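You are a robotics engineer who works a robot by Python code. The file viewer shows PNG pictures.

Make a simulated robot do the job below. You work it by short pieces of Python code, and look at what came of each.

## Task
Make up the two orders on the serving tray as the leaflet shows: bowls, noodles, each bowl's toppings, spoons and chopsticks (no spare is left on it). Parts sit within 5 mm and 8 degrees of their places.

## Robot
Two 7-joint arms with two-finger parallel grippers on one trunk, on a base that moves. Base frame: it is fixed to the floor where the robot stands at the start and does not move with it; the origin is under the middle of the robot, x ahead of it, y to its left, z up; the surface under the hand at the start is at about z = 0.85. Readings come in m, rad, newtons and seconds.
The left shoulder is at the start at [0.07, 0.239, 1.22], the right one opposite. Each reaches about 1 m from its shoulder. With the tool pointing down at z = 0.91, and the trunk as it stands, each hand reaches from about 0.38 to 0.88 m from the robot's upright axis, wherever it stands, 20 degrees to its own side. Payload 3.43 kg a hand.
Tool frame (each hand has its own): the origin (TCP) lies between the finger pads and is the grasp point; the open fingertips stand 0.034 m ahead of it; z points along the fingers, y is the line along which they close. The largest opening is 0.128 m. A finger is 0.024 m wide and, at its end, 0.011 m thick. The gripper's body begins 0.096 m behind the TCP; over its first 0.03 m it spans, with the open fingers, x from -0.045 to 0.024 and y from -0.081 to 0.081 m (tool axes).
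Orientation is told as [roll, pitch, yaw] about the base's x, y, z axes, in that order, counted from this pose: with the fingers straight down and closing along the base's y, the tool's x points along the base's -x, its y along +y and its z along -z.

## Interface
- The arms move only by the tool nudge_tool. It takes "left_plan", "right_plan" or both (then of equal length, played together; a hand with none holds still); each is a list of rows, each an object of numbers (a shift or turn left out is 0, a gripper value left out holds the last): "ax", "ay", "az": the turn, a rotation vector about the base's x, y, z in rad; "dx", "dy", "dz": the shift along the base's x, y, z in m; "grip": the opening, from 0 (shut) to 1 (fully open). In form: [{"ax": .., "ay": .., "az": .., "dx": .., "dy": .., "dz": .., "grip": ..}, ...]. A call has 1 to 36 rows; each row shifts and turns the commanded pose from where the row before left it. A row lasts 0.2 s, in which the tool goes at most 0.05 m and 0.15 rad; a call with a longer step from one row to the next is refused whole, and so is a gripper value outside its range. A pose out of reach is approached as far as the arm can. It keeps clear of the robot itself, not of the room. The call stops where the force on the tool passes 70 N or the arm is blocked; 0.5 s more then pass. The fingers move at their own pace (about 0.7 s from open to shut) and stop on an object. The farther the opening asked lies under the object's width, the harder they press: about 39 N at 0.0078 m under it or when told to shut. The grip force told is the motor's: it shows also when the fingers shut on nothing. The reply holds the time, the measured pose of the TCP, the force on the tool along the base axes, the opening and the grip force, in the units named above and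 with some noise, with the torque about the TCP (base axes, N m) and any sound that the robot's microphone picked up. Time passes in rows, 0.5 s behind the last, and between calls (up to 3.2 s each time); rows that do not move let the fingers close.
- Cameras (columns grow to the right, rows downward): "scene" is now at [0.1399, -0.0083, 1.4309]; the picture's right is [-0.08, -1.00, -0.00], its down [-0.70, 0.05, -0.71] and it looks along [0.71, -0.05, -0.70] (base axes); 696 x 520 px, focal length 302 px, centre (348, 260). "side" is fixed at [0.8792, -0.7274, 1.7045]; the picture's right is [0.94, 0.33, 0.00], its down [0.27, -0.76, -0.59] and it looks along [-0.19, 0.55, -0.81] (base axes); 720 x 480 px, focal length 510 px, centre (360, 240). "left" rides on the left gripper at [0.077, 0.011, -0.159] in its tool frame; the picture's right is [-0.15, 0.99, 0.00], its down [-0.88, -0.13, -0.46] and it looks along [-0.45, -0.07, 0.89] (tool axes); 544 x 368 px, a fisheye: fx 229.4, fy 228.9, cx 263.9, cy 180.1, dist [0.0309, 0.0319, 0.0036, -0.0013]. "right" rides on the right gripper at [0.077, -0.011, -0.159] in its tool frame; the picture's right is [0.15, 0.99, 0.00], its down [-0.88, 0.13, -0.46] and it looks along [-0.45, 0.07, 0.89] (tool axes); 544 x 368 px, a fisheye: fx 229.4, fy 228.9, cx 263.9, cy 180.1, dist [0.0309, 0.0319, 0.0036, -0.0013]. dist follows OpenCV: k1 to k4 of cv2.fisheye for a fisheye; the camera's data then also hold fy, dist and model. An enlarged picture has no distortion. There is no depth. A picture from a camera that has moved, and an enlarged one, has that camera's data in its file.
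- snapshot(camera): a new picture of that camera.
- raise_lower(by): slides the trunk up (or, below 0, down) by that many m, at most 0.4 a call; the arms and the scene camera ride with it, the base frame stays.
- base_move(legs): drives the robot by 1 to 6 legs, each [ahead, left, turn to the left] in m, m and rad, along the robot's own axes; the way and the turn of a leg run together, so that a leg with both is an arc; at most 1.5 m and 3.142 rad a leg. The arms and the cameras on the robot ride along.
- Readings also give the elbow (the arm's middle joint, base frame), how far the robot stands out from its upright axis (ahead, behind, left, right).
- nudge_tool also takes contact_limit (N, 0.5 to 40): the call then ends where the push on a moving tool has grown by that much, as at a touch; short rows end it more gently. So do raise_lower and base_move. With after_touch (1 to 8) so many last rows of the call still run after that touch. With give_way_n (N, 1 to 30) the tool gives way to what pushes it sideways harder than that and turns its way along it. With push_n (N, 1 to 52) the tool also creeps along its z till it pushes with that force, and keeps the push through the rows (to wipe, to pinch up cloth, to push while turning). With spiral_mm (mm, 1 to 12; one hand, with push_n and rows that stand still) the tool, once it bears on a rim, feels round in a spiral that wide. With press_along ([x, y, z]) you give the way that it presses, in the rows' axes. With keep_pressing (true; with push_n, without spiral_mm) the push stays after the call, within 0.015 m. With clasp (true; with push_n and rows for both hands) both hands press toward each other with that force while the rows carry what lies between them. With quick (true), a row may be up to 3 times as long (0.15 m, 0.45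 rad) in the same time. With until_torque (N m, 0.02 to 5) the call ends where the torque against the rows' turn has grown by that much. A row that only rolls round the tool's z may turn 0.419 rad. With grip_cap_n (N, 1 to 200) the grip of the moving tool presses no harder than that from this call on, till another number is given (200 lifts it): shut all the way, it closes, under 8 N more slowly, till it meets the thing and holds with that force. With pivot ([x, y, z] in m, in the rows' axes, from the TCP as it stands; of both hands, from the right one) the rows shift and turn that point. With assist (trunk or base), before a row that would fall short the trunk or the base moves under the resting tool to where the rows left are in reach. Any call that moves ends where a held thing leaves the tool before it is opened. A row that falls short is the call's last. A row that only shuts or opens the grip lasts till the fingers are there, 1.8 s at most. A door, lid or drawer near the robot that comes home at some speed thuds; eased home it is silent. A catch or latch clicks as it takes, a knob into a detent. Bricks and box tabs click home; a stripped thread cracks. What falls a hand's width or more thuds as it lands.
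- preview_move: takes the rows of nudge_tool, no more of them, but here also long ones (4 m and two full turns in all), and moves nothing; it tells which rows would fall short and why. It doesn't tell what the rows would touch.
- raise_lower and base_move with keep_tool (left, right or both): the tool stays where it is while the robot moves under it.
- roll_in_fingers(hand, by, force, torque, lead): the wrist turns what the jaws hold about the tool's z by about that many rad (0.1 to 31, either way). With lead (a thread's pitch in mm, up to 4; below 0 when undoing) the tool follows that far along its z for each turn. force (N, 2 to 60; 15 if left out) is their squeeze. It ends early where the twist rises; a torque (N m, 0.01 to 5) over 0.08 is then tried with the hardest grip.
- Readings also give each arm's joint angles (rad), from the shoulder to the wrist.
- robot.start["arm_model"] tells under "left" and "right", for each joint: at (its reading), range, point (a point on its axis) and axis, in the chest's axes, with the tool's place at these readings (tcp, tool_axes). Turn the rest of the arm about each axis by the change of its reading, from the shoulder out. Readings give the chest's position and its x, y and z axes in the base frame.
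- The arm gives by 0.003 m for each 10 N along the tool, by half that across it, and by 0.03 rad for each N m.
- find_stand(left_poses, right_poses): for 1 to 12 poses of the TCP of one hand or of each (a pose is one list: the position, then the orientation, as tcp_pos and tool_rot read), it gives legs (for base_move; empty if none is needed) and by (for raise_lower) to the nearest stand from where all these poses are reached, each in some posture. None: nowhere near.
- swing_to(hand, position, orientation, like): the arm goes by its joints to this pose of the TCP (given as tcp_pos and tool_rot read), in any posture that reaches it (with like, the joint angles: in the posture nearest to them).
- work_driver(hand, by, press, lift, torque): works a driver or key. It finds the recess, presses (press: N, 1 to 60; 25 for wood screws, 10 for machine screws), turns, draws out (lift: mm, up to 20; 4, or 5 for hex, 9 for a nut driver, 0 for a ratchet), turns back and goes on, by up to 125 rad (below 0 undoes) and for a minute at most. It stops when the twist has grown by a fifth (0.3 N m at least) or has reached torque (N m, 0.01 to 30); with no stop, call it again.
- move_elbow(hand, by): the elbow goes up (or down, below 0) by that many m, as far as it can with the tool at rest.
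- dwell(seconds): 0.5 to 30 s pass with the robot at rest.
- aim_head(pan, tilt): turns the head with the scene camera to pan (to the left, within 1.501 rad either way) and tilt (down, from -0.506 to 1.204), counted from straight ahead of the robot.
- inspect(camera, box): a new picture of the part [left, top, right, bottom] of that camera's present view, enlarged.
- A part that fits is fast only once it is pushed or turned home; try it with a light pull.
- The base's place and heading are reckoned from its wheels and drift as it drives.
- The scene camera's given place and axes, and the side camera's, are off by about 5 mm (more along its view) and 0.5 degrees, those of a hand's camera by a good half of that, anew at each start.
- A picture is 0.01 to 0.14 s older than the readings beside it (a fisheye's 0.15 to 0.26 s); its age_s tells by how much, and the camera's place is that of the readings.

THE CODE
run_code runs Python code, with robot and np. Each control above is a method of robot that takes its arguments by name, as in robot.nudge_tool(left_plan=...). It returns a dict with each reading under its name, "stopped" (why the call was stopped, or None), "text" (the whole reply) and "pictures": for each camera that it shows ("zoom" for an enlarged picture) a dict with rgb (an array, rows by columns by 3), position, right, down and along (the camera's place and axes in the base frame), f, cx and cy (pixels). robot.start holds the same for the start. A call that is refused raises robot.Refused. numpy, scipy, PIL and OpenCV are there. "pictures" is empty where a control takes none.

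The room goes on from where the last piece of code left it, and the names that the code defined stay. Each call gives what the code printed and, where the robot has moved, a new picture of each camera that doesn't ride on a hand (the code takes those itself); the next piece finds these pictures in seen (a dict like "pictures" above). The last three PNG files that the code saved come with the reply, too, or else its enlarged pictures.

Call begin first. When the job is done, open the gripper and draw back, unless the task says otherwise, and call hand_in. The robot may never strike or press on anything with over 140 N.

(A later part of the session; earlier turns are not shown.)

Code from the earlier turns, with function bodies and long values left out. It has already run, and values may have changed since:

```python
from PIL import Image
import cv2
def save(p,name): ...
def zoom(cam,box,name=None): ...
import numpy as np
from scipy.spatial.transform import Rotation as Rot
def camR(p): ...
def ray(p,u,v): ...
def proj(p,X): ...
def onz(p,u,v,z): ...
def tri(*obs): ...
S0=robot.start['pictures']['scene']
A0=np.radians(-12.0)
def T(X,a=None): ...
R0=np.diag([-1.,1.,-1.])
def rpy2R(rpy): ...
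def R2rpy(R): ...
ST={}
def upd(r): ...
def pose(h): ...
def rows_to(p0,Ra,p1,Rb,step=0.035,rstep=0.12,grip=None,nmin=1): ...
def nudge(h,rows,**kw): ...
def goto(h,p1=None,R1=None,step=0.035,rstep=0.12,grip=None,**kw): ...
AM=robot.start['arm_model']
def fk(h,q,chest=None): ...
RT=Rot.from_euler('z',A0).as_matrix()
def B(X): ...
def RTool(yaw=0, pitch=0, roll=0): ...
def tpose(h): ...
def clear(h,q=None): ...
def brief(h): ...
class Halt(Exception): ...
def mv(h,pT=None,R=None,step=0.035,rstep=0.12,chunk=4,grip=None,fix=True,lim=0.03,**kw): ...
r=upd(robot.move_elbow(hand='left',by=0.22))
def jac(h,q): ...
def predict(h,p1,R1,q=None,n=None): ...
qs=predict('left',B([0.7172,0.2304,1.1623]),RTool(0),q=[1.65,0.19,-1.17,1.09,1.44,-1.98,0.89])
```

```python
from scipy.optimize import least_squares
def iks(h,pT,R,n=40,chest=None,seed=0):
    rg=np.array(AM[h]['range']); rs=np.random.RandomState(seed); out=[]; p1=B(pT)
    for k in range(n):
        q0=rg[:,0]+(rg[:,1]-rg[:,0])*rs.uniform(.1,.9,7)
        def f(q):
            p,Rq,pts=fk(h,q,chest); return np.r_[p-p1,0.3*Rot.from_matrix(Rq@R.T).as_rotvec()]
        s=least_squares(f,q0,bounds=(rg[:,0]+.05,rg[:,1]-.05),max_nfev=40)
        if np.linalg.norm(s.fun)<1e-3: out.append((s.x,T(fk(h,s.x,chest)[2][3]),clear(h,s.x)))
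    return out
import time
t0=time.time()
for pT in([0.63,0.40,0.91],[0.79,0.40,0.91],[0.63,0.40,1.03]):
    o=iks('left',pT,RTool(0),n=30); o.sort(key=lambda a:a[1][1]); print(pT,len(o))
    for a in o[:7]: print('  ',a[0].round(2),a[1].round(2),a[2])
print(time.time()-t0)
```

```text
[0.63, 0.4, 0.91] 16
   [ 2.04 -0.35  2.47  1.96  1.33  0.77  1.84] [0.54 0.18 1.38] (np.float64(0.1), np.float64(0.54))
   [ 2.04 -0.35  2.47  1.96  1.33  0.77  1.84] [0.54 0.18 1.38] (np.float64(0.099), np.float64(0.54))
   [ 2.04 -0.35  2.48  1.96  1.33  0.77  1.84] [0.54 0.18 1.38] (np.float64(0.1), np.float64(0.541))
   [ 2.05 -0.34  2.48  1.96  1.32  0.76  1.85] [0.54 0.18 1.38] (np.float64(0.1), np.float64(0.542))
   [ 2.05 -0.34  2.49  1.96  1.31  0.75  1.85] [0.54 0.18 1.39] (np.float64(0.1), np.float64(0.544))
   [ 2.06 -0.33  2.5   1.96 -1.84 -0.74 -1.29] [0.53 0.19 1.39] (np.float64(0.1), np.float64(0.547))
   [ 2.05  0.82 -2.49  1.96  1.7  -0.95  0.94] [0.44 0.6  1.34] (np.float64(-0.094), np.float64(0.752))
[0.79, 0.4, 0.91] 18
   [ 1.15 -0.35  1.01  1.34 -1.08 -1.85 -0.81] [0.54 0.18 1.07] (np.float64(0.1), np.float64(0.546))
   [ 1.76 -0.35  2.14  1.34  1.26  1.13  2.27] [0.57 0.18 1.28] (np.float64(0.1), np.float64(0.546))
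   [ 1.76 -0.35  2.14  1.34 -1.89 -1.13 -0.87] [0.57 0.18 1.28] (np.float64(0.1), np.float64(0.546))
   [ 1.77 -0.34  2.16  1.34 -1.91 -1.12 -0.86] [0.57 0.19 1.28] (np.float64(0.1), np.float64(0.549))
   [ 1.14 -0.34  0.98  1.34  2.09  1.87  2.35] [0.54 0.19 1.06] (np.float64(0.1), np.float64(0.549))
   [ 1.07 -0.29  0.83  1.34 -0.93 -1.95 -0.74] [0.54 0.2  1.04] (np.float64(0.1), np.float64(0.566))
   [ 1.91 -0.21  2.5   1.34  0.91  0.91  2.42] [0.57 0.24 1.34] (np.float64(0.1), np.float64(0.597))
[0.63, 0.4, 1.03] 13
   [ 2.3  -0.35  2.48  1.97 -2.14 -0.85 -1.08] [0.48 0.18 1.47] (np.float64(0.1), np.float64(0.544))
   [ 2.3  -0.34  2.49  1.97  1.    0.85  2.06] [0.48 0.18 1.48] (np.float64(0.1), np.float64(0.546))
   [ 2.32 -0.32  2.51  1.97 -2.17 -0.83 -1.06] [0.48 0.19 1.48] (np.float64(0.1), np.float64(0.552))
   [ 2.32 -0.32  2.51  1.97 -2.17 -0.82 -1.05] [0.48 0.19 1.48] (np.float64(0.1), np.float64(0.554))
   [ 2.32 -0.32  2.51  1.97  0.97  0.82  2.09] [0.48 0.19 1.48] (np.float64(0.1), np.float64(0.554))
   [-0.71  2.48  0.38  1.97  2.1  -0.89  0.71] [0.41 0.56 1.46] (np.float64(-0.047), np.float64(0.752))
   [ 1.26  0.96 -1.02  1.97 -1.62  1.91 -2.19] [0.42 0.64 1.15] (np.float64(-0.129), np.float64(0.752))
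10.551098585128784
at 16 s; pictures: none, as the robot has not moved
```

```python
def chestof(u,v,hd,z=1.22):
    return (B([u,v,z]),RT@Rot.from_euler('z',hd,degrees=True).as_matrix())
def ikbest(h,pT,R,q0,chest=None,w=0.02):
    rg=np.array(AM[h]['range']); mid=rg.mean(1); hf=(rg[:,1]-rg[:,0])/2; p1=B(pT)
    def f(q):
        p,Rq,pts=fk(h,q,chest); return np.r_[p-p1,0.3*Rot.from_matrix(Rq@R.T).as_rotvec(),w*0.2*((q-mid)/hf)**3]
    s=least_squares(f,np.clip(q0,rg[:,0]+.03,rg[:,1]-.03),bounds=(rg[:,0]+.02,rg[:,1]-.02),max_nfev=60)
    return s.x,np.linalg.norm(s.fun[:6])
keys=[(0.63,0.40,0.91),(0.79,0.40,0.91),(0.79,0.40,1.05),(0.77,0.2,0.9),(0.77,-0.08,0.9),(0.57,0.2,0.89),(0.57,0.0,0.89),(0.56,-0.35,0.89),(0.83,-0.33,0.89),(0.83,-0.33,1.05)]
for cand in[(0.08,0.14,30,1.22),(0.08,0.14,30,1.32)]:
    ch=chestof(*cand); print(cand,'shoulders',T(fk('right',np.zeros(7),ch)[2][1]),T(fk('left',np.zeros(7),ch)[2][1]))
    for k in keys:
        q,e=ikbest('right',k,RTool(0),np.array([1.6,.6,1.4,1.3,-1.5,-1.5,-1.]),ch)
        print('  ',k,q.round(2),round(e,4),T(fk('right',q,ch)[2][3]).round(2))
for q in([0,0,0,0,0,0,0],[0,0,0,1.57,0,0,0],[0,0,-.8,1.57,0,1.0,0]):
    p,R,pts=fk('left',q,(np.array([0,0,1.22]),np.eye(3))); print(q,p,R[:,2],pts[3],pts[5])
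```

```text
(0.08, 0.14, 30, 1.22) shoulders [ 0.2553 -0.0334  1.2209] [0.0159 0.3813 1.2203]
   (0.63, 0.4, 0.91) [ 1.73 -0.38  2.55  0.84 -2.31 -1.36  0.34] 0.1456 [0.53 0.29 1.26]
   (0.79, 0.4, 0.91) [ 1.8  -0.38  2.55  0.94 -2.34 -1.11  0.29] 0.0206 [0.53 0.29 1.29]
   (0.79, 0.4, 1.05) [ 2.   -0.38  2.55  0.94 -2.39 -1.3   0.31] 0.0213 [0.51 0.28 1.37]
   (0.77, 0.2, 0.9) [ 1.95 -0.38  2.46  1.65 -1.97 -0.85 -0.43] 0.0001 [0.52 0.28 1.35]
   (0.77, -0.08, 0.9) [ 1.69 -0.11  1.95  1.83 -1.6  -1.19 -1.17] 0.0 [0.62 0.19 1.26]
   (0.57, 0.2, 0.89) [ 2.04 -0.38  2.55  2.19 -1.54 -0.89 -1.07] 0.093 [0.51 0.28 1.38]
   (0.57, 0.0, 0.89) [ 2.   -0.22  2.44  2.45 -1.23 -0.77 -1.66] 0.0002 [0.56 0.23 1.37]
   (0.56, -0.35, 0.89) [ 1.71  0.52  1.9   2.08 -1.48 -1.17 -2.08] 0.0 [ 0.68 -0.06  1.26]
   (0.83, -0.33, 0.89) [ 1.5   0.44  1.78  1.29 -1.57 -1.38 -1.21] 0.0 [ 0.68 -0.03  1.19]
   (0.83, -0.33, 1.05) [ 1.84  0.43  1.66  1.3  -1.86 -1.45 -1.18] 0.0 [ 0.67 -0.03  1.32]
(0.08, 0.14, 30, 1.32) shoulders [ 0.2553 -0.0334  1.3209] [0.0159 0.3813 1.3203]
   (0.63, 0.4, 0.91) [ 1.53 -0.38  2.55  0.71 -2.35 -1.23  0.42] 0.1295 [0.53 0.29 1.28]
   (0.79, 0.4, 0.91) [ 1.64 -0.38  2.55  0.9  -2.33 -0.96  0.3 ] 0.0082 [0.54 0.29 1.32]
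   (0.79, 0.4, 1.05) [ 1.86 -0.38  2.55  0.94 -2.36 -1.16  0.29] 0.0228 [0.53 0.29 1.41]
   (0.77, 0.2, 0.9) [ 1.73 -0.38  2.41  1.55 -1.8  -0.81 -0.49] 0.0001 [0.54 0.29 1.36]
   (0.77, -0.08, 0.9) [ 1.47 -0.1   1.96  1.74 -1.39 -1.2  -1.16] 0.0 [0.62 0.19 1.26]
   (0.57, 0.2, 0.89) [ 1.78 -0.38  2.55  2.05 -1.36 -0.87 -1.13] 0.09 [0.53 0.29 1.38]
   (0.57, 0.0, 0.89) [ 1.71 -0.24  2.47  2.33 -1.   -0.88 -1.71] 0.0001 [0.58 0.25 1.36]
   (0.56, -0.35, 0.89) [ 1.31  0.46  2.05  1.98 -1.21 -1.35 -2.01] 0.0 [ 0.67 -0.04  1.21]
   (0.83, -0.33, 0.89) [ 1.24  0.44  1.79  1.17 -1.33 -1.39 -1.15] 0.0 [ 0.67 -0.04  1.19]
   (0.83, -0.33, 1.05) [ 1.64  0.44  1.75  1.32 -1.69 -1.39 -1.22] 0.0 [ 0.68 -0.03  1.34]
[0, 0, 0, 0, 0, 0, 0] [0.0691 0.2399 0.2193] [ 0.004  -0.0012 -1.    ] [0.0995 0.2406 0.792 ] [0.0682 0.2401 0.4553]
[0, 0, 0, 1.57, 0, 0, 0] [0.6722 0.2405 0.7611] [ 1.     -0.      0.0032] [0.0995 0.2406 0.792 ] [0.4362 0.2405 0.7604]
[0, 0, -0.8, 1.57, 0, 1.0, 0] [ 0.4124 -0.1157  0.9592] [ 0.3736 -0.387   0.843 ] [0.0896 0.2171 0.792 ] [ 0.3242 -0.0244  0.7603]
at 16 s; pictures: none, as the robot has not moved
```

```python
for cand in[(0.08,0.13,30,1.25),(0.09,0.10,25,1.25)]:
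    ch=chestof(*cand); print(cand,'shoulders',T(fk('right',np.zeros(7),ch)[2][1]),T(fk('left',np.zeros(7),ch)[2][1]))
    for k in keys:
        q,e=ikbest('right',k,RTool(0),np.array([1.6,.8,-1.4,1.5,1.5,-1.5,1.]),ch)
        print('  ',k,q.round(2),round(e,4),T(fk('right',q,ch)[2][3]).round(2))
```

```text
(0.08, 0.13, 30, 1.25) shoulders [ 0.2553 -0.0434  1.2509] [0.0159 0.3713 1.2503]
   (0.63, 0.4, 0.91) [ 1.47  0.33 -1.71  1.57  1.48 -1.4   1.78] 0.0 [0.67 0.07 1.21]
   (0.79, 0.4, 0.91) [ 1.43  0.27 -1.61  1.01  1.5  -1.44  1.27] 0.0 [0.66 0.09 1.19]
   (0.79, 0.4, 1.05) [ 1.67  0.29 -1.69  1.05  1.7  -1.54  1.28] 0.0 [0.66 0.09 1.29]
   (0.77, 0.2, 0.9) [ 1.41  0.77 -1.64  1.61  1.45 -1.4   1.38] 0.0 [ 0.67 -0.12  1.2 ]
   (0.77, -0.08, 0.9) [ 1.13  1.34 -1.37  1.81  1.43 -1.38  1.  ] 0.0 [ 0.56 -0.34  1.2 ]
   (0.57, 0.2, 0.89) [ 1.37  0.76 -1.72  2.19  1.29 -1.43  1.98] 0.0 [ 0.67 -0.12  1.18]
   (0.57, 0.0, 0.89) [ 1.05  1.31 -1.44  2.42  1.21 -1.43  1.65] 0.0001 [ 0.57 -0.33  1.19]
   (0.56, -0.35, 0.89) [ 0.43  2.06 -1.43  2.08  1.6  -0.56  0.56] 0.0 [ 0.39 -0.42  1.41]
   (0.83, -0.33, 0.89) [ 0.66  1.51 -0.95  1.28  1.6  -1.28  0.28] 0.0 [ 0.51 -0.39  1.22]
   (0.83, -0.33, 1.05) [ 1.02  1.56 -0.92  1.34  1.54 -1.67  0.3 ] 0.0001 [ 0.5  -0.4   1.25]
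(0.09, 0.1, 25, 1.25) shoulders [ 0.2495 -0.088   1.2509] [0.0471 0.3459 1.2503]
   (0.63, 0.4, 0.91) [ 1.46  0.14 -1.7   1.41  1.49 -1.41  1.72] 0.0 [0.65 0.07 1.2 ]
   (0.79, 0.4, 0.91) [ 1.41  0.04 -1.56  0.76  1.46 -1.46  1.16] 0.0 [0.63 0.11 1.19]
   (0.79, 0.4, 1.05) [ 1.64  0.06 -1.64  0.82  1.67 -1.57  1.19] 0.0 [0.63 0.1  1.28]
   (0.77, 0.2, 0.9) [ 1.43  0.58 -1.66  1.51  1.47 -1.4   1.38] 0.0 [ 0.67 -0.12  1.2 ]
   (0.77, -0.08, 0.9) [ 1.28  1.17 -1.51  1.79  1.42 -1.4   1.07] 0.0 [ 0.58 -0.35  1.2 ]
   (0.57, 0.2, 0.89) [ 1.41  0.57 -1.75  2.09  1.33 -1.41  1.98] 0.0 [ 0.67 -0.12  1.19]
   (0.57, 0.0, 0.89) [ 1.23  1.1  -1.61  2.38  1.22 -1.45  1.74] 0.0001 [ 0.59 -0.33  1.18]
   (0.56, -0.35, 0.89) [ 0.43  1.97 -1.25  2.16  1.45 -0.72  0.75] 0.0 [ 0.38 -0.48  1.38]
   (0.83, -0.33, 0.89) [ 1.01  1.39 -1.23  1.35  1.52 -1.34  0.39] 0.0 [ 0.51 -0.42  1.2 ]
   (0.83, -0.33, 1.05) [ 1.57  1.44 -1.47  1.4   1.56 -1.67  0.4 ] 0.0 [ 0.51 -0.43  1.25]
at 16 s; pictures: none, as the robot has not moved
```

```python
def simpath(h,W,n=5):
    for a,b in zip(W[:-1],W[1:]):
        for t in np.linspace(0,1,n)[1:]:
            q=np.array(a)+(np.array(b)-np.array(a))*t; p,R,pts=fk(h,q)
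            print(q.round(2),'tcp',T(p).round(2),'z',T(R[:,2]).round(1),'elb',T(pts[3]).round(2),'wr',T(pts[5]).round(2),clear(h,q)[0])
        print()
W=[ST['left_joint angles'],[2.0,0.2,-1.8,1.7,2.0,-1.6,0.9],[1.5,0.25,-1.15,2.0,1.5,-1.7,0.9],[0.8,0.25,-0.75,2.3,0.7,-1.6,0.6],[0.1,0.1,-0.5,2.1,0.2,-1.85,0.3],[-0.1,0.05,-0.5,1.5,0.0,-1.4,0.3]]
simpath('left',W,4)
```

```text
[ 2.28  0.27 -2.26  1.63  2.3  -1.3   0.76] tcp [0.67 0.17 1.13] z [-0.1  0.1 -1. ] elb [0.49 0.4  1.48] wr [0.69 0.15 1.37] 0.114
[ 2.14  0.24 -2.03  1.66  2.15 -1.45  0.83] tcp [0.64 0.12 1.12] z [-0.1  0.2 -1. ] elb [0.52 0.38 1.44] wr [0.67 0.08 1.35] 0.133
[ 2.   0.2 -1.8  1.7  2.  -1.6  0.9] tcp [0.62 0.08 1.11] z [-0.1  0.2 -1. ] elb [0.55 0.36 1.39] wr [0.63 0.03 1.34] 0.151

[ 1.83  0.22 -1.58  1.8   1.83 -1.63  0.9 ] tcp [0.6  0.05 1.1 ] z [-0.   0.1 -1. ] elb [0.57 0.37 1.33] wr [0.6  0.03 1.33] 0.145
[ 1.67  0.23 -1.37  1.9   1.67 -1.67  0.9 ] tcp [0.59 0.02 1.1 ] z [ 0.1 -0.1 -1. ] elb [0.58 0.37 1.27] wr [0.57 0.04 1.33] 0.137
[ 1.5   0.25 -1.15  2.    1.5  -1.7   0.9 ] tcp [0.59 0.   1.11] z [ 0.1 -0.3 -1. ] elb [0.58 0.38 1.2 ] wr [0.56 0.07 1.34] 0.128

[ 1.27  0.25 -1.02  2.1   1.23 -1.67  0.8 ] tcp [ 0.6  -0.01  1.08] z [ 0.2 -0.5 -0.9] elb [0.57 0.38 1.11] wr [0.55 0.1  1.29] 0.126
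[ 1.03  0.25 -0.88  2.2   0.97 -1.63  0.7 ] tcp [ 0.61 -0.01  1.07] z [ 0.3 -0.6 -0.7] elb [0.53 0.39 1.02] wr [0.53 0.13 1.24] 0.124
[ 0.8   0.25 -0.75  2.3   0.7  -1.6   0.6 ] tcp [0.63 0.01 1.05] z [ 0.5 -0.6 -0.6] elb [0.48 0.39 0.94] wr [0.51 0.16 1.19] 0.121

[ 0.57  0.2  -0.67  2.23  0.53 -1.68  0.5 ] tcp [0.64 0.04 0.95] z [ 0.5 -0.5 -0.7] elb [0.41 0.37 0.88] wr [0.52 0.16 1.12] 0.14
[ 0.33  0.15 -0.58  2.17  0.37 -1.77  0.4 ] tcp [0.61 0.08 0.84] z [ 0.4 -0.4 -0.8] elb [0.32 0.35 0.83] wr [0.51 0.17 1.04] 0.159
[ 0.1   0.1  -0.5   2.1   0.2  -1.85  0.3 ] tcp [0.54 0.13 0.72] z [ 0.2 -0.2 -1. ] elb [0.23 0.33 0.8 ] wr [0.49 0.17 0.95] 0.179

[ 0.03  0.08 -0.5   1.9   0.13 -1.7   0.3 ] tcp [0.52 0.13 0.64] z [ 0.1 -0.1 -1. ] elb [0.2  0.32 0.79] wr [0.49 0.16 0.87] 0.186
[-0.03  0.07 -0.5   1.7   0.07 -1.55  0.3 ] tcp [0.49 0.14 0.55] z [ 0.1 -0.1 -1. ] elb [0.17 0.32 0.79] wr [0.47 0.16 0.78] 0.193
[-0.1   0.05 -0.5   1.5   0.   -1.4   0.3 ] tcp [0.43 0.15 0.46] z [-0.  0. -1.] elb [0.14 0.31 0.79] wr [0.43 0.15 0.7 ] 0.2
at 16 s; pictures: none, as the robot has not moved
```

```python
r=upd(robot.base_move(legs=[[-0.22,0,0]])); print(r['stopped'])
r=upd(robot.raise_lower(by=0.06)); print(r['stopped'], ST['robot x, y, heading'], ST['chest position'])
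mv('right',[0.36,-0.27,1.22],RTool(0),chunk=2); brief('right')
W[0]=ST['left_joint angles']
simpath('left',W,3)
```

```text
None
None [-0.116, 0.0895, -0.195] [-0.1096, 0.0881, 1.28]
right T [ 0.3601 -0.2697  1.2189] rpy [-0.2 -0.3  0. ] F [0.5, 0.1, 0.9] open 0.128 gf 0.2 elb [ 0.11 -0.5   1.51] clr (np.float64(0.693), np.float64(0.192)) q [-0.53  2.24  0.7   2.06  2.09 -1.36  0.84] t 22.2
[ 2.21  0.25 -2.15  1.64  2.22 -1.38  0.79] tcp [0.44 0.15 1.18] z [-0.1  0.1 -1. ] elb [0.28 0.39 1.52] wr [0.46 0.12 1.42] 0.119
[ 2.   0.2 -1.8  1.7  2.  -1.6  0.9] tcp [0.4  0.09 1.17] z [-0.1  0.2 -1. ] elb [0.32 0.36 1.45] wr [0.41 0.04 1.4 ] 0.146

[ 1.75  0.22 -1.48  1.85  1.75 -1.65  0.9 ] tcp [0.37 0.04 1.16] z [ 0. -0. -1.] elb [0.35 0.37 1.36] wr [0.36 0.04 1.39] 0.136
[ 1.5   0.25 -1.15  2.    1.5  -1.7   0.9 ] tcp [0.37 0.01 1.17] z [ 0.1 -0.3 -1. ] elb [0.36 0.39 1.26] wr [0.33 0.08 1.4 ] 0.123

[ 1.15  0.25 -0.95  2.15  1.1  -1.65  0.75] tcp [ 0.38 -0.01  1.13] z [ 0.3 -0.5 -0.8] elb [0.33 0.39 1.12] wr [0.32 0.12 1.32] 0.12
[ 0.8   0.25 -0.75  2.3   0.7  -1.6   0.6 ] tcp [0.41 0.02 1.11] z [ 0.5 -0.6 -0.6] elb [0.25 0.39 1.  ] wr [0.29 0.16 1.25] 0.117

[ 0.45  0.18 -0.62  2.2   0.45 -1.72  0.45] tcp [0.41 0.07 0.95] z [ 0.5 -0.4 -0.8] elb [0.14 0.36 0.91] wr [0.3  0.17 1.14] 0.147
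[ 0.1   0.1  -0.5   2.1   0.2  -1.85  0.3 ] tcp [0.31 0.13 0.78] z [ 0.2 -0.2 -1. ] elb [0.01 0.33 0.86] wr [0.26 0.18 1.01] 0.177

[ 0.    0.08 -0.5   1.8   0.1  -1.62  0.3 ] tcp [0.28 0.14 0.65] z [ 0.1 -0.1 -1. ] elb [-0.04  0.32  0.85] wr [0.26 0.16 0.88] 0.188
[-0.1   0.05 -0.5   1.5   0.   -1.4   0.3 ] tcp [0.2  0.16 0.52] z [-0.  0. -1.] elb [-0.08  0.31  0.85] wr [0.21 0.16 0.76] 0.199
at 22 s; pictures: scene, side
```

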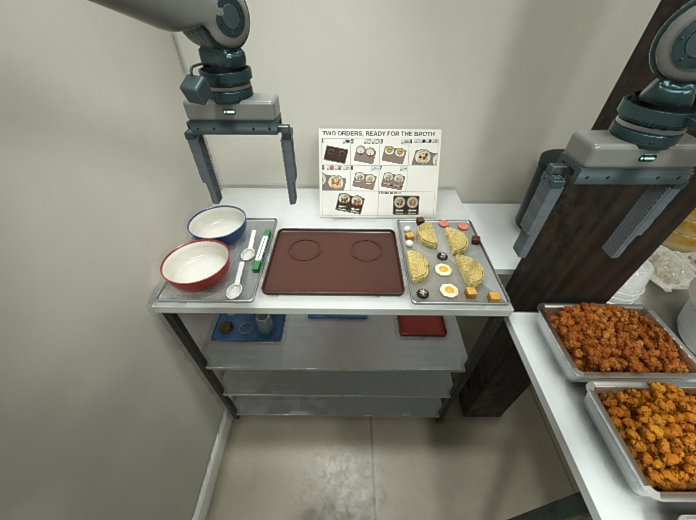

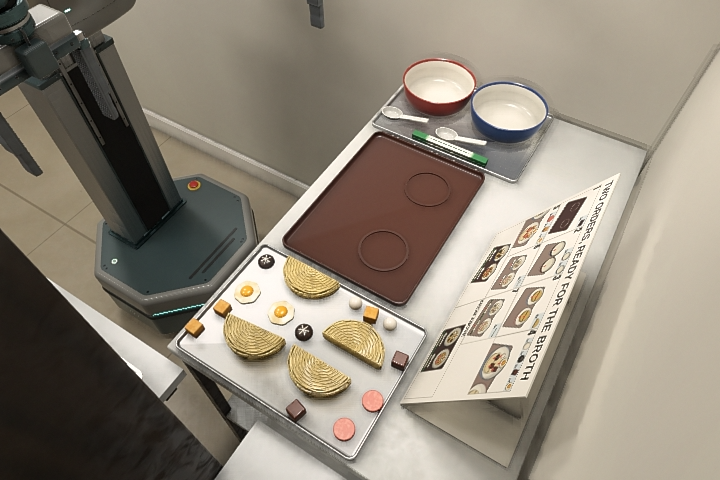

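```python
def swing(h,q):
    p,R,_=fk(h,q)
    r=upd(robot.swing_to(hand=h,position=[float(x) for x in p],orientation=[float(x) for x in R2rpy(R)],like=[float(x) for x in q]))
    brief(h)
    if r['stopped']: raise Halt(r['stopped'])
    if np.abs(np.array(ST[h+'_joint angles'])-q).max()>0.3: raise Halt('other posture')
W[-1]=[-0.15,0.05,-0.55,1.6,0.0,-1.4,0.3]
for q in W[1:]: swing('left',q)
print(ST['stands out'])
```

```text
left T [0.3963 0.0863 1.1725] rpy [  8.5   8.7 -28.1] F [0.0, -0.3, -0.3] open 0.1279 gf 0.0 elb [0.33 0.37 1.44] clr (np.float64(0.141), np.float64(0.449)) q [ 1.98  0.21 -1.76  1.72  1.98 -1.63  0.93] t 24.9
left T [0.3674 0.0093 1.1731] rpy [ -6.2 -17.1 -44.7] F [0.3, -0.2, 1.1] open 0.1279 gf 0.1 elb [0.36 0.39 1.27] clr (np.float64(0.121), np.float64(0.463)) q [ 1.51  0.26 -1.15  2.01  1.51 -1.7   0.92] t 26.9
left T [0.4087 0.0158 1.1089] rpy [-13.9 -51.9 -33.6] F [0.2, -0.5, -0.6] open 0.1279 gf 0.1 elb [0.3  0.48 1.13] clr (np.float64(0.029), np.float64(0.447)) q [ 1.16  0.48 -1.2   2.31  0.74 -1.27  0.99] t 28.9
Traceback (most recent call last):
  File "code17", line 9, in <module>
    for q in W[1:]: swing('left',q)
                    ~~~~~^^^^^^^^^^
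  File "code17", line 7, in swing
    if np.abs(np.array(ST[h+'_joint angles'])-q).max()>0.3: raise Halt('other posture')
                                                            ^^^^^^^^^^^^^^^^^^^^^^^^^^^
Halt: other posture
at 29 s; pictures: scene, side
```

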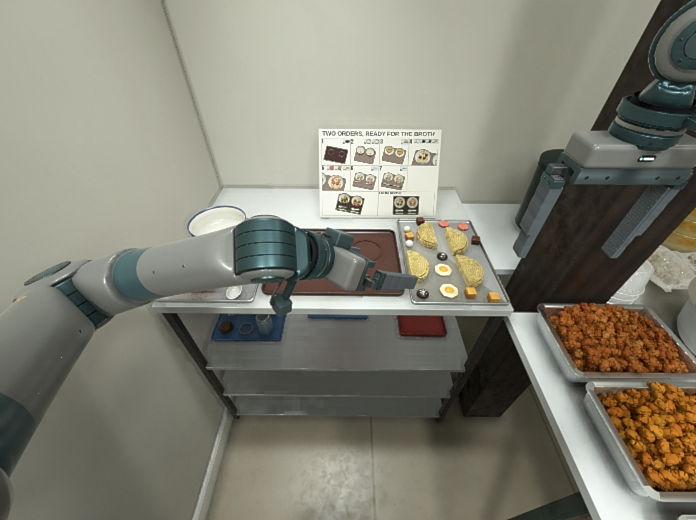

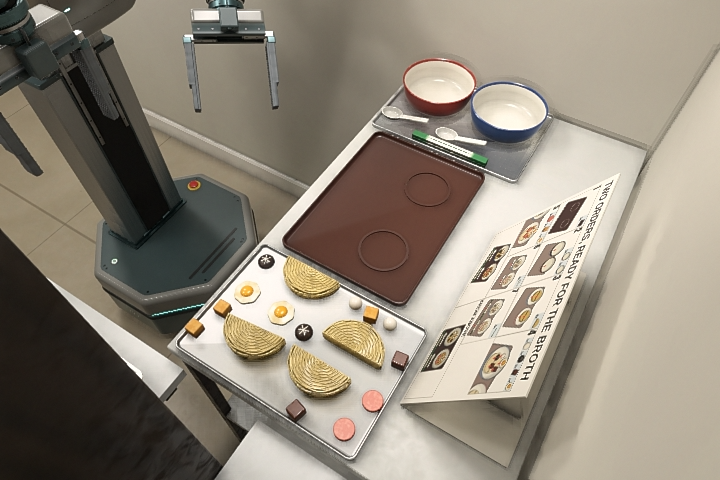

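```python
r=upd(robot.move_elbow(hand='left',by=-0.18)); brief('left')
simpath('left',[ST['left_joint angles'],[0.3,0.05,-0.5,2.1,0.3,-1.5,0.3],[-0.1,0.05,-0.5,1.7,0.0,-1.3,0.3]],4)
```

```text
left T [0.4082 0.0168 1.1078] rpy [-14.2 -51.9 -33.6] F [-0.9, -0.4, 0.7] open 0.1279 gf 0.2 elb [0.22 0.32 0.96] clr (np.float64(0.19), np.float64(0.448)) q [ 0.65  0.07 -0.55  2.31  0.62 -1.78  0.38] t 30.9
[ 0.54  0.06 -0.53  2.24  0.51 -1.69  0.35] tcp [0.43 0.02 1.06] z [ 0.5 -0.6 -0.6] elb [0.18 0.32 0.93] wr [0.3  0.16 1.2 ] 0.193
[ 0.42  0.06 -0.52  2.17  0.41 -1.59  0.32] tcp [0.44 0.03 1.  ] z [ 0.6 -0.5 -0.6] elb [0.14 0.31 0.9 ] wr [0.31 0.16 1.15] 0.196
[ 0.3   0.05 -0.5   2.1   0.3  -1.5   0.3 ] tcp [0.44 0.05 0.93] z [ 0.6 -0.5 -0.7] elb [0.09 0.31 0.88] wr [0.31 0.16 1.09] 0.198

[ 0.17  0.05 -0.5   1.97  0.2  -1.43  0.3 ] tcp [0.42 0.07 0.81] z [ 0.5 -0.4 -0.8] elb [0.04 0.31 0.86] wr [0.3  0.15 1.  ] 0.199
[ 0.03  0.05 -0.5   1.83  0.1  -1.37  0.3 ] tcp [0.36 0.09 0.7 ] z [ 0.4 -0.3 -0.9] elb [-0.02  0.31  0.85] wr [0.27 0.15 0.91] 0.199
[-0.1   0.05 -0.5   1.7   0.   -1.3   0.3 ] tcp [0.28 0.12 0.6 ] z [ 0.2 -0.1 -1. ] elb [-0.08  0.31  0.85] wr [0.22 0.15 0.82] 0.2
at 31 s; pictures: scene, side
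```

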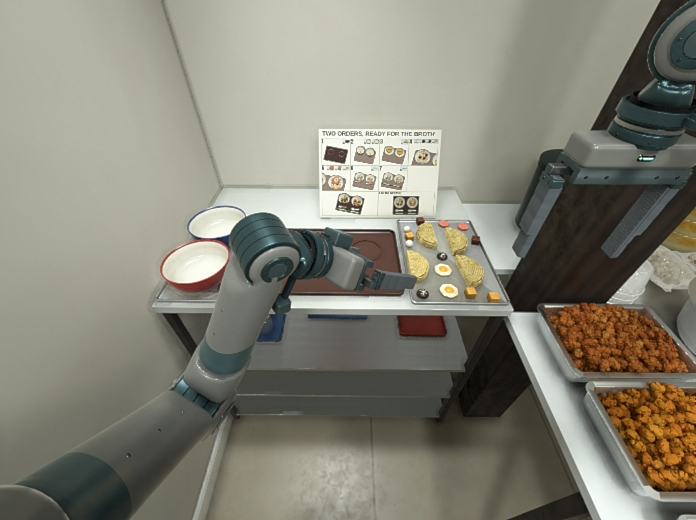

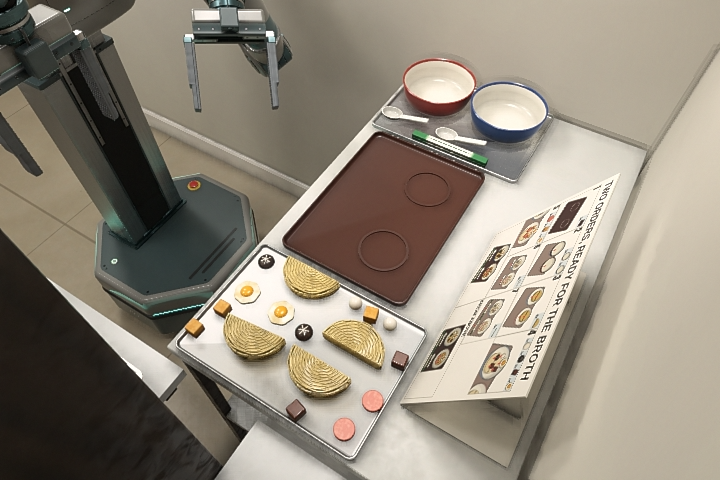

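```python
for q in([0.25,0.05,-0.55,2.15,0.3,-1.55,0.3],[-0.15,0.05,-0.6,1.7,0.0,-1.35,0.3]):
    p,R,_=fk('left',q); mv('left',T(p),R,chunk=2,fix=False); brief('left')
print(ST['stands out'])
```

```text
left T [0.4007 0.0329 0.9123] rpy [-19.4 -41.2 -15.9] F [0.1, -0.2, 0.8] open 0.1279 gf 0.1 elb [0.09 0.35 0.88] clr (np.float64(0.163), np.float64(0.449)) q [ 0.31  0.14 -0.64  2.16  0.33 -1.51  0.43] t 34.1
left T [0.208  0.0858 0.5818] rpy [ -6.   -9.9 -15.8] F [-0.1, 0.1, -0.3] open 0.1279 gf 0.1 elb [-0.06  0.36  0.86] clr (np.float64(0.152), np.float64(0.58)) q [-0.05  0.18 -0.79  1.71  0.09 -1.34  0.5 ] t 40.6
[0.541, 0.299, 0.366, 0.65]
at 41 s; pictures: scene, side
```

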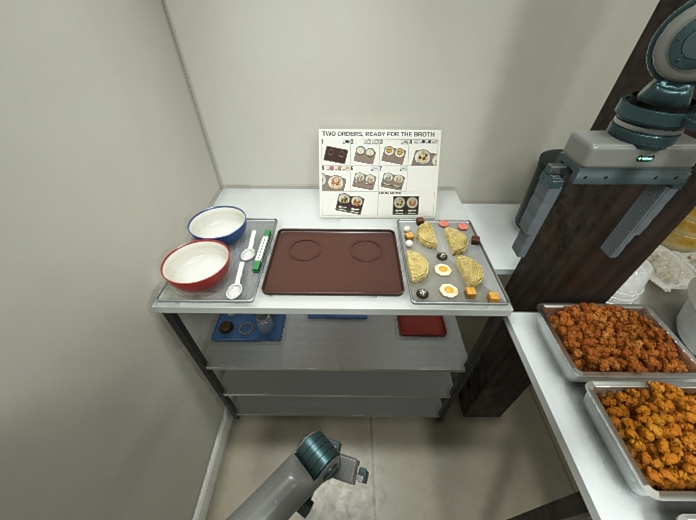

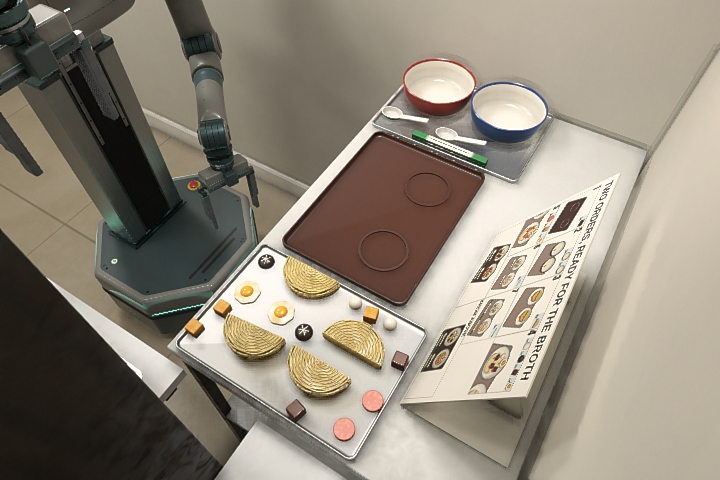

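```python
r=upd(robot.base_move(legs=[[0.03,0.095,0],[0,0,0.51]])); print(r['stopped'])
x,y,hd=ST['robot x, y, heading']; print(T([x,y,0]),np.degrees(hd-A0)); brief('left'); brief('right')
r=upd(robot.aim_head(pan=-0.55,tilt=0.7))
q,e=ikbest('right',[0.50,0.05,1.2],RTool(0),np.array([1.8,.8,-1.7,1.8,1.8,-1.5,1.3])); print(q,e)
simpath('right',[ST['right_joint angles'],q],7)
```

```text
None
[-0.1011  0.1555  0.    ] 30.67842412126484
left T [0.1794 0.345  0.5821] rpy [-6.  -9.9 14.5] F [0.0, 0.2, -0.3] open 0.1279 gf 0.0 elb [-0.19  0.44  0.86] clr (np.float64(0.068), np.float64(0.795)) q [-0.06  0.18 -0.79  1.71  0.09 -1.34  0.5 ] t 43.3
right T [0.4885 0.1149 1.2195] rpy [-0.4 -0.3 30.2] F [0.7, -0.6, 0.3] open 0.128 gf 0.0 elb [ 0.39 -0.2   1.51] clr (np.float64(0.395), np.float64(0.204)) q [-0.53  2.24  0.7   2.05  2.09 -1.36  0.84] t 43.3
[ 2.0865  1.2183 -1.7477  2.0708  1.8764 -1.7567  1.4022] 3.993490390063313e-05
[-0.1   2.07  0.29  2.06  2.06 -1.42  0.93] tcp [ 0.51 -0.01  1.24] z [ 0.1  0.  -1. ] elb [ 0.31 -0.31  1.49] wr [ 0.49 -0.02  1.48] 0.515
[ 0.34  1.9  -0.12  2.06  2.02 -1.49  1.03] tcp [ 0.5  -0.08  1.22] z [ 0.   0.1 -1. ] elb [ 0.27 -0.37  1.42] wr [ 0.49 -0.11  1.45] 0.534
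[ 0.78  1.73 -0.53  2.06  1.98 -1.56  1.12] tcp [ 0.49 -0.08  1.17] z [-0.   0.3 -1. ] elb [ 0.28 -0.39  1.34] wr [ 0.5  -0.14  1.4 ] 0.534
[ 1.21  1.56 -0.93  2.07  1.95 -1.62  1.21] tcp [ 0.49 -0.03  1.15] z [-0.1  0.3 -1. ] elb [ 0.33 -0.36  1.29] wr [ 0.52 -0.1   1.38] 0.534
[ 1.65  1.39 -1.34  2.07  1.91 -1.69  1.31] tcp [0.49 0.02 1.16] z [-0.1  0.2 -1. ] elb [ 0.38 -0.32  1.3 ] wr [ 0.52 -0.02  1.39] 0.492
[ 2.09  1.22 -1.75  2.07  1.88 -1.76  1.4 ] tcp [0.5  0.05 1.2 ] z [ 0.  0. -1.] elb [ 0.41 -0.27  1.36] wr [0.5  0.05 1.44] 0.45
at 45 s; pictures: scene, side
```

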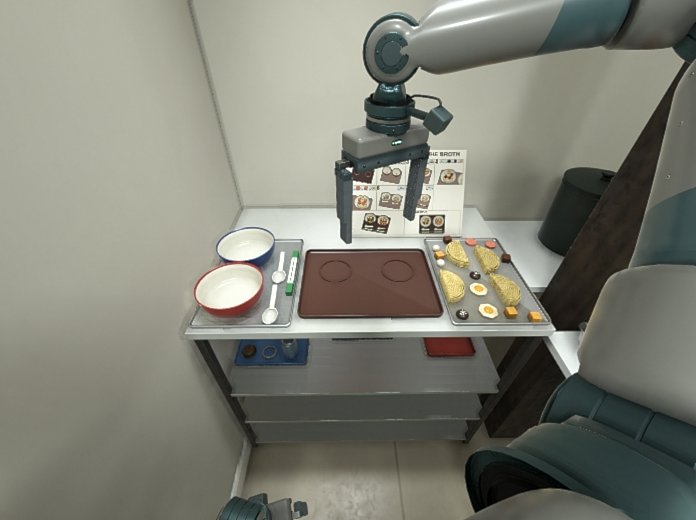

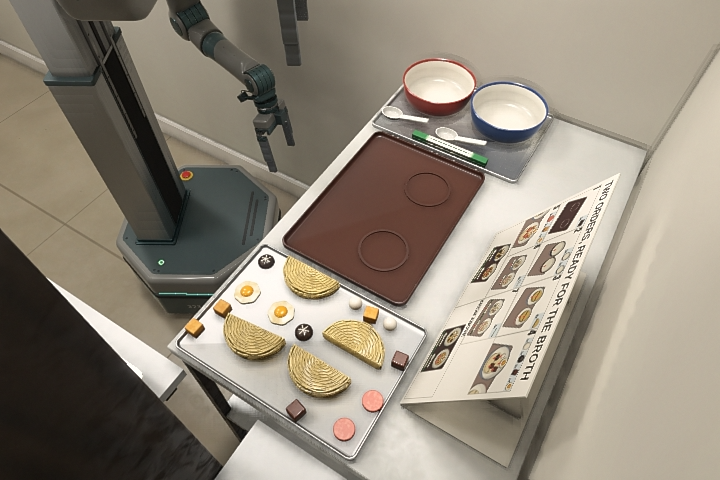

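```python
try: swing('right',q)
except Halt as e: print(e)
x,y,hd=ST['robot x, y, heading']; cur=T([x,y,0]); d=np.array([0.05,0.165])-cur[:2]; a=hd-A0
leg=[float(np.cos(a)*d[0]+np.sin(a)*d[1]),float(-np.sin(a)*d[0]+np.cos(a)*d[1]),0]
r=upd(robot.base_move(legs=[leg])); print(r['stopped'])
x,y,hd=ST['robot x, y, heading']; print(T([x,y,0]),np.degrees(hd-A0)); brief('left'); brief('right')
r=upd(robot.aim_head(pan=-0.62,tilt=0.85))
```

```text
right T [0.4997 0.0498 1.199 ] rpy [ 0.1  0.3 -0. ] F [-0.9, 0.4, -0.4] open 0.128 gf 0.1 elb [ 0.42 -0.27  1.35] clr (np.float64(0.451), np.float64(0.134)) q [ 2.    1.23 -1.63  2.09  1.87 -1.79  1.43] t 52.1
None
[0.0512 0.1655 0.    ] 30.67842412126484
left T [0.327  0.3548 0.5812] rpy [-6.  -9.9 14.6] F [0.2, 0.3, 0.2] open 0.1279 gf 0.0 elb [-0.05  0.45  0.86] clr (np.float64(0.059), np.float64(0.75)) q [-0.06  0.18 -0.79  1.7   0.09 -1.34  0.5 ] t 54.2
right T [0.6464 0.0602 1.2004] rpy [0.1 0.2 0.1] F [0.4, -0.4, 0.2] open 0.128 gf 0.1 elb [ 0.57 -0.26  1.35] clr (np.float64(0.442), np.float64(0.102)) q [ 2.    1.23 -1.63  2.09  1.87 -1.79  1.43] t 54.2
at 55 s; pictures: scene, side
```

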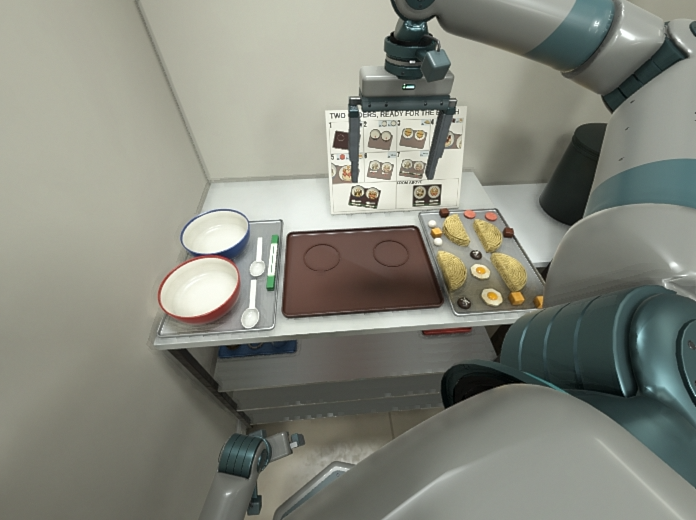

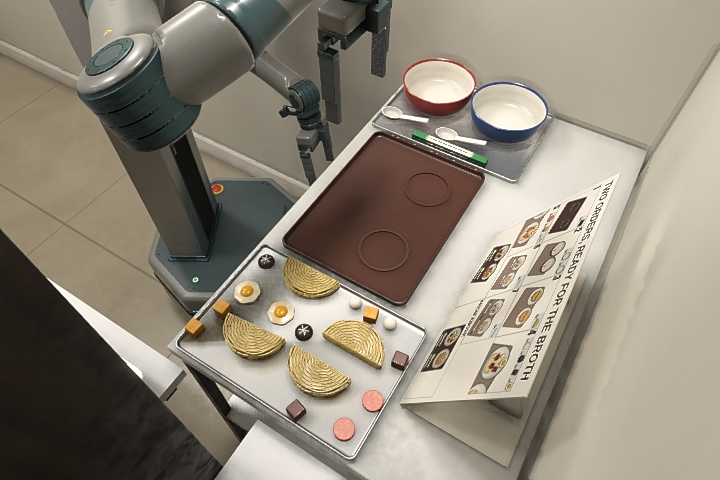

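```python
S1=seen['scene']
for n,(u,v,z) in dict(tFL=(151,345,.845),tBL=(211,182,.845),tBR=(474,171,.845),ringL=(322.5,257,.85),ringR=(391,253.5,.85),leafBL=(332,214,.847),leafBR=(460,207,.847),mush=(464,302,.86)).items(): print(n,T(onz(S1,u,v,z)))
for n,(u,v,z) in dict(ringL=(310.5,252,.85),ringR=(380.5,258.5,.85),leafBL=(333.5,215,.847),leafBR=(469,226,.847),mush=(443,318,.86)).items(): print('old',n,T(onz(S0,u,v,z)))
mv('right',[0.78,-0.03,1.12],RTool(0,-35),chunk=2); brief('right')
p=robot.snapshot(camera='right')['pictures']['right']; save(p,'a.png')
```

```text
tFL [0.5118 0.6064 0.845 ]
tBL [1.1477 0.6096 0.845 ]
tBR [ 1.1426 -0.3716  0.845 ]
ringL [0.7445 0.2125 0.85  ]
ringR [0.7426 0.0172 0.85  ]
leafBL [0.9321 0.1776 0.847 ]
leafBR [ 0.9344 -0.2482  0.847 ]
mush [ 0.5599 -0.1314  0.86  ]
old ringL [0.7408 0.2089 0.85  ]
old ringR [0.7406 0.0121 0.85  ]
old leafBL [0.9258 0.1746 0.847 ]
old leafBR [ 0.9246 -0.252   0.847 ]
old mush [ 0.5567 -0.1382  0.86  ]
right T [ 0.7786 -0.0305  1.1186] rpy [ -0.5 -35.1   0.3] F [-0.7, 0.2, -0.5] open 0.128 gf 0.1 elb [ 0.5  -0.33  1.29] clr (np.float64(0.525), np.float64(0.036)) q [ 1.78  1.5  -1.7   2.19  1.05 -1.44  1.26] t 59.2
at 59 s; pictures: scene, side, a.png
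```

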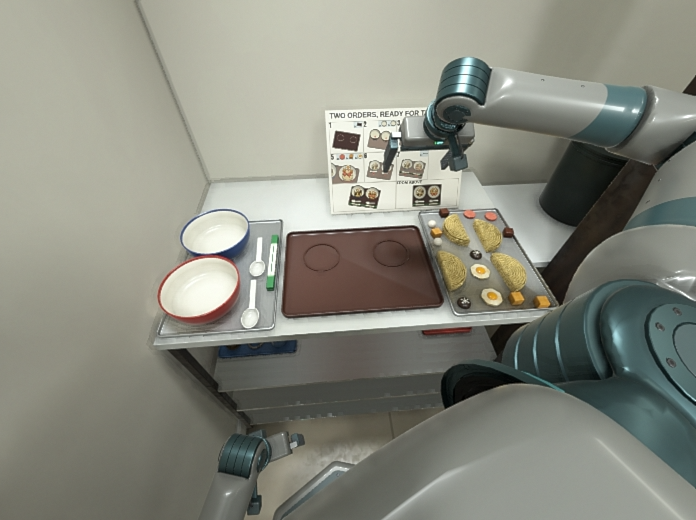

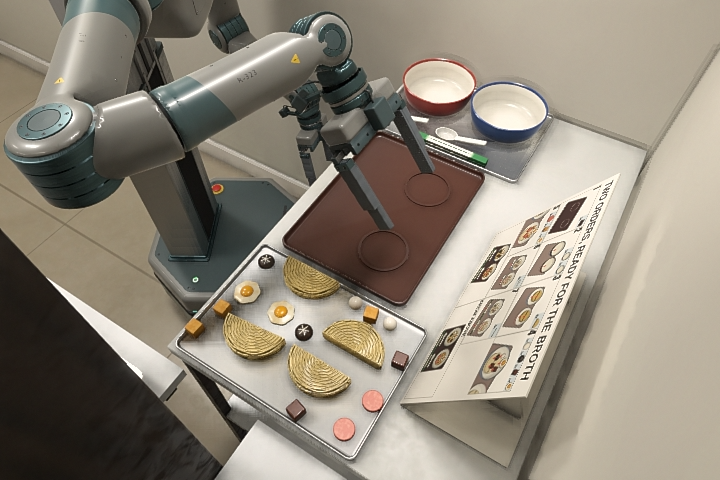

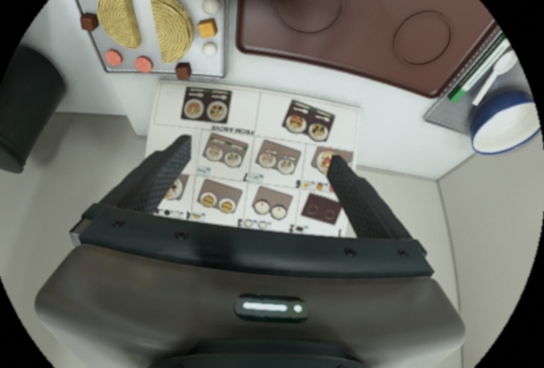

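```python
mv.__defaults__=tuple(0.012 if (isinstance(d,float) and d==0.03) else d for d in mv.__defaults__)
mv('right',[0.875,-0.115,0.985],RTool(0,-50),chunk=2); brief('right')
def snap(cam='right',name=None,wait=True):
    if wait: upd(robot.dwell(seconds=0.5))
    p=robot.snapshot(camera=cam)['pictures'][cam]
    if name: save(p,name)
    return p
p=snap(name='a.png')
```

```text
right T [ 0.8745 -0.1159  0.9866] rpy [  0.4 -50.2  -0.5] F [-0.1, 0.1, -0.5] open 0.128 gf 0.1 elb [ 0.48 -0.35  1.27] clr (np.float64(0.525), np.float64(0.032)) q [ 1.46  1.54 -1.87  1.92  0.44 -0.86  1.5 ] t 62.7
at 63 s; pictures: scene, side, a.png
```

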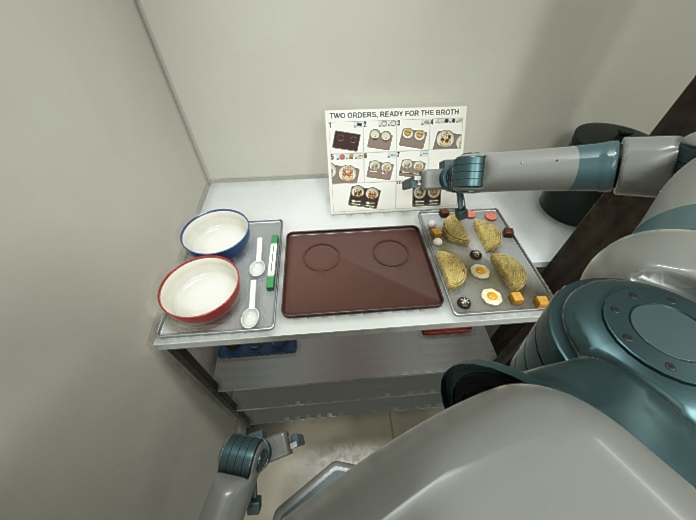

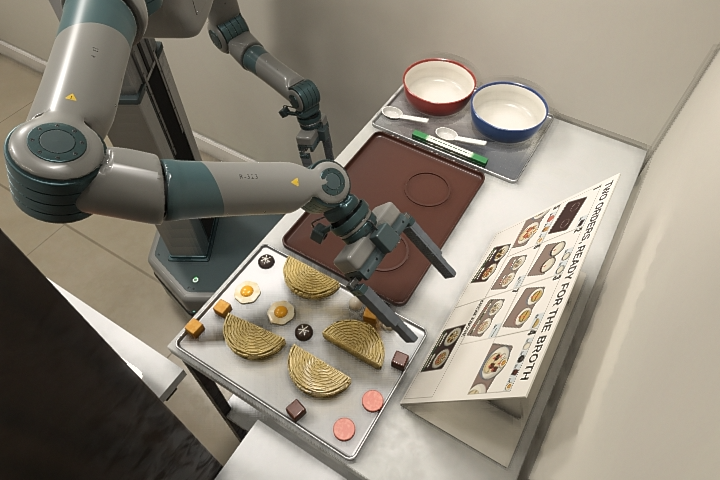

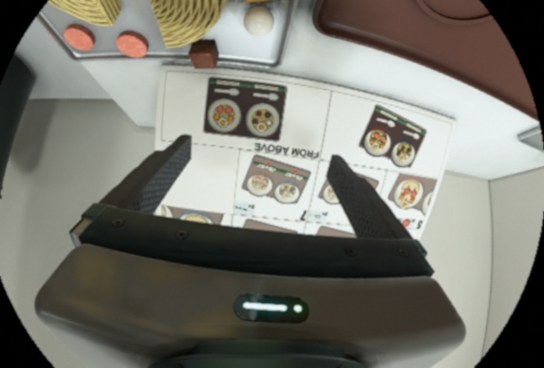

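```python
ZA=zoom('right',[178,66,314,152]); print({k:v for k,v in ZA.items() if k!='rgb'},ZA['rgb'].shape)
ZB=zoom('right',[198,73,294,143]); print({k:v for k,v in ZB.items() if k!='rgb'},ZB['rgb'].shape)
ZC=zoom('right',[150,55,340,170]);
ZD=zoom('right',[348,100,440,170]);
def up(p,name,k=2,rot=True):
    im=p['rgb'][::-1,::-1] if rot else p['rgb']
    Image.fromarray(cv2.resize(np.ascontiguousarray(im),None,fx=k,fy=k,interpolation=cv2.INTER_CUBIC)).save(name)
up(ZB,'a.png'); up(ZC,'b.png'); up(ZD,'c.png')
```

```text
{'position': array([ 0.6606, -0.2688,  1.0283]), 'right': array([ 0.1146,  0.9879, -0.1048]), 'down': array([0.2355, 0.0754, 0.9689]), 'along': array([ 0.9651, -0.1357, -0.224 ]), 'f': 821.6, 'cx': 347.1, 'cy': 553.7, 'age_s': 0.192} (544, 544, 3)
{'position': array([ 0.6606, -0.2688,  1.0283]), 'right': array([ 0.1146,  0.9879, -0.1048]), 'down': array([0.2355, 0.0754, 0.9689]), 'along': array([ 0.9651, -0.1357, -0.224 ]), 'f': 1191.7, 'cx': 375.7, 'cy': 675.3, 'age_s': 0.192} (544, 544, 3)
at 63 s; pictures: a.png, b.png, c.png
```

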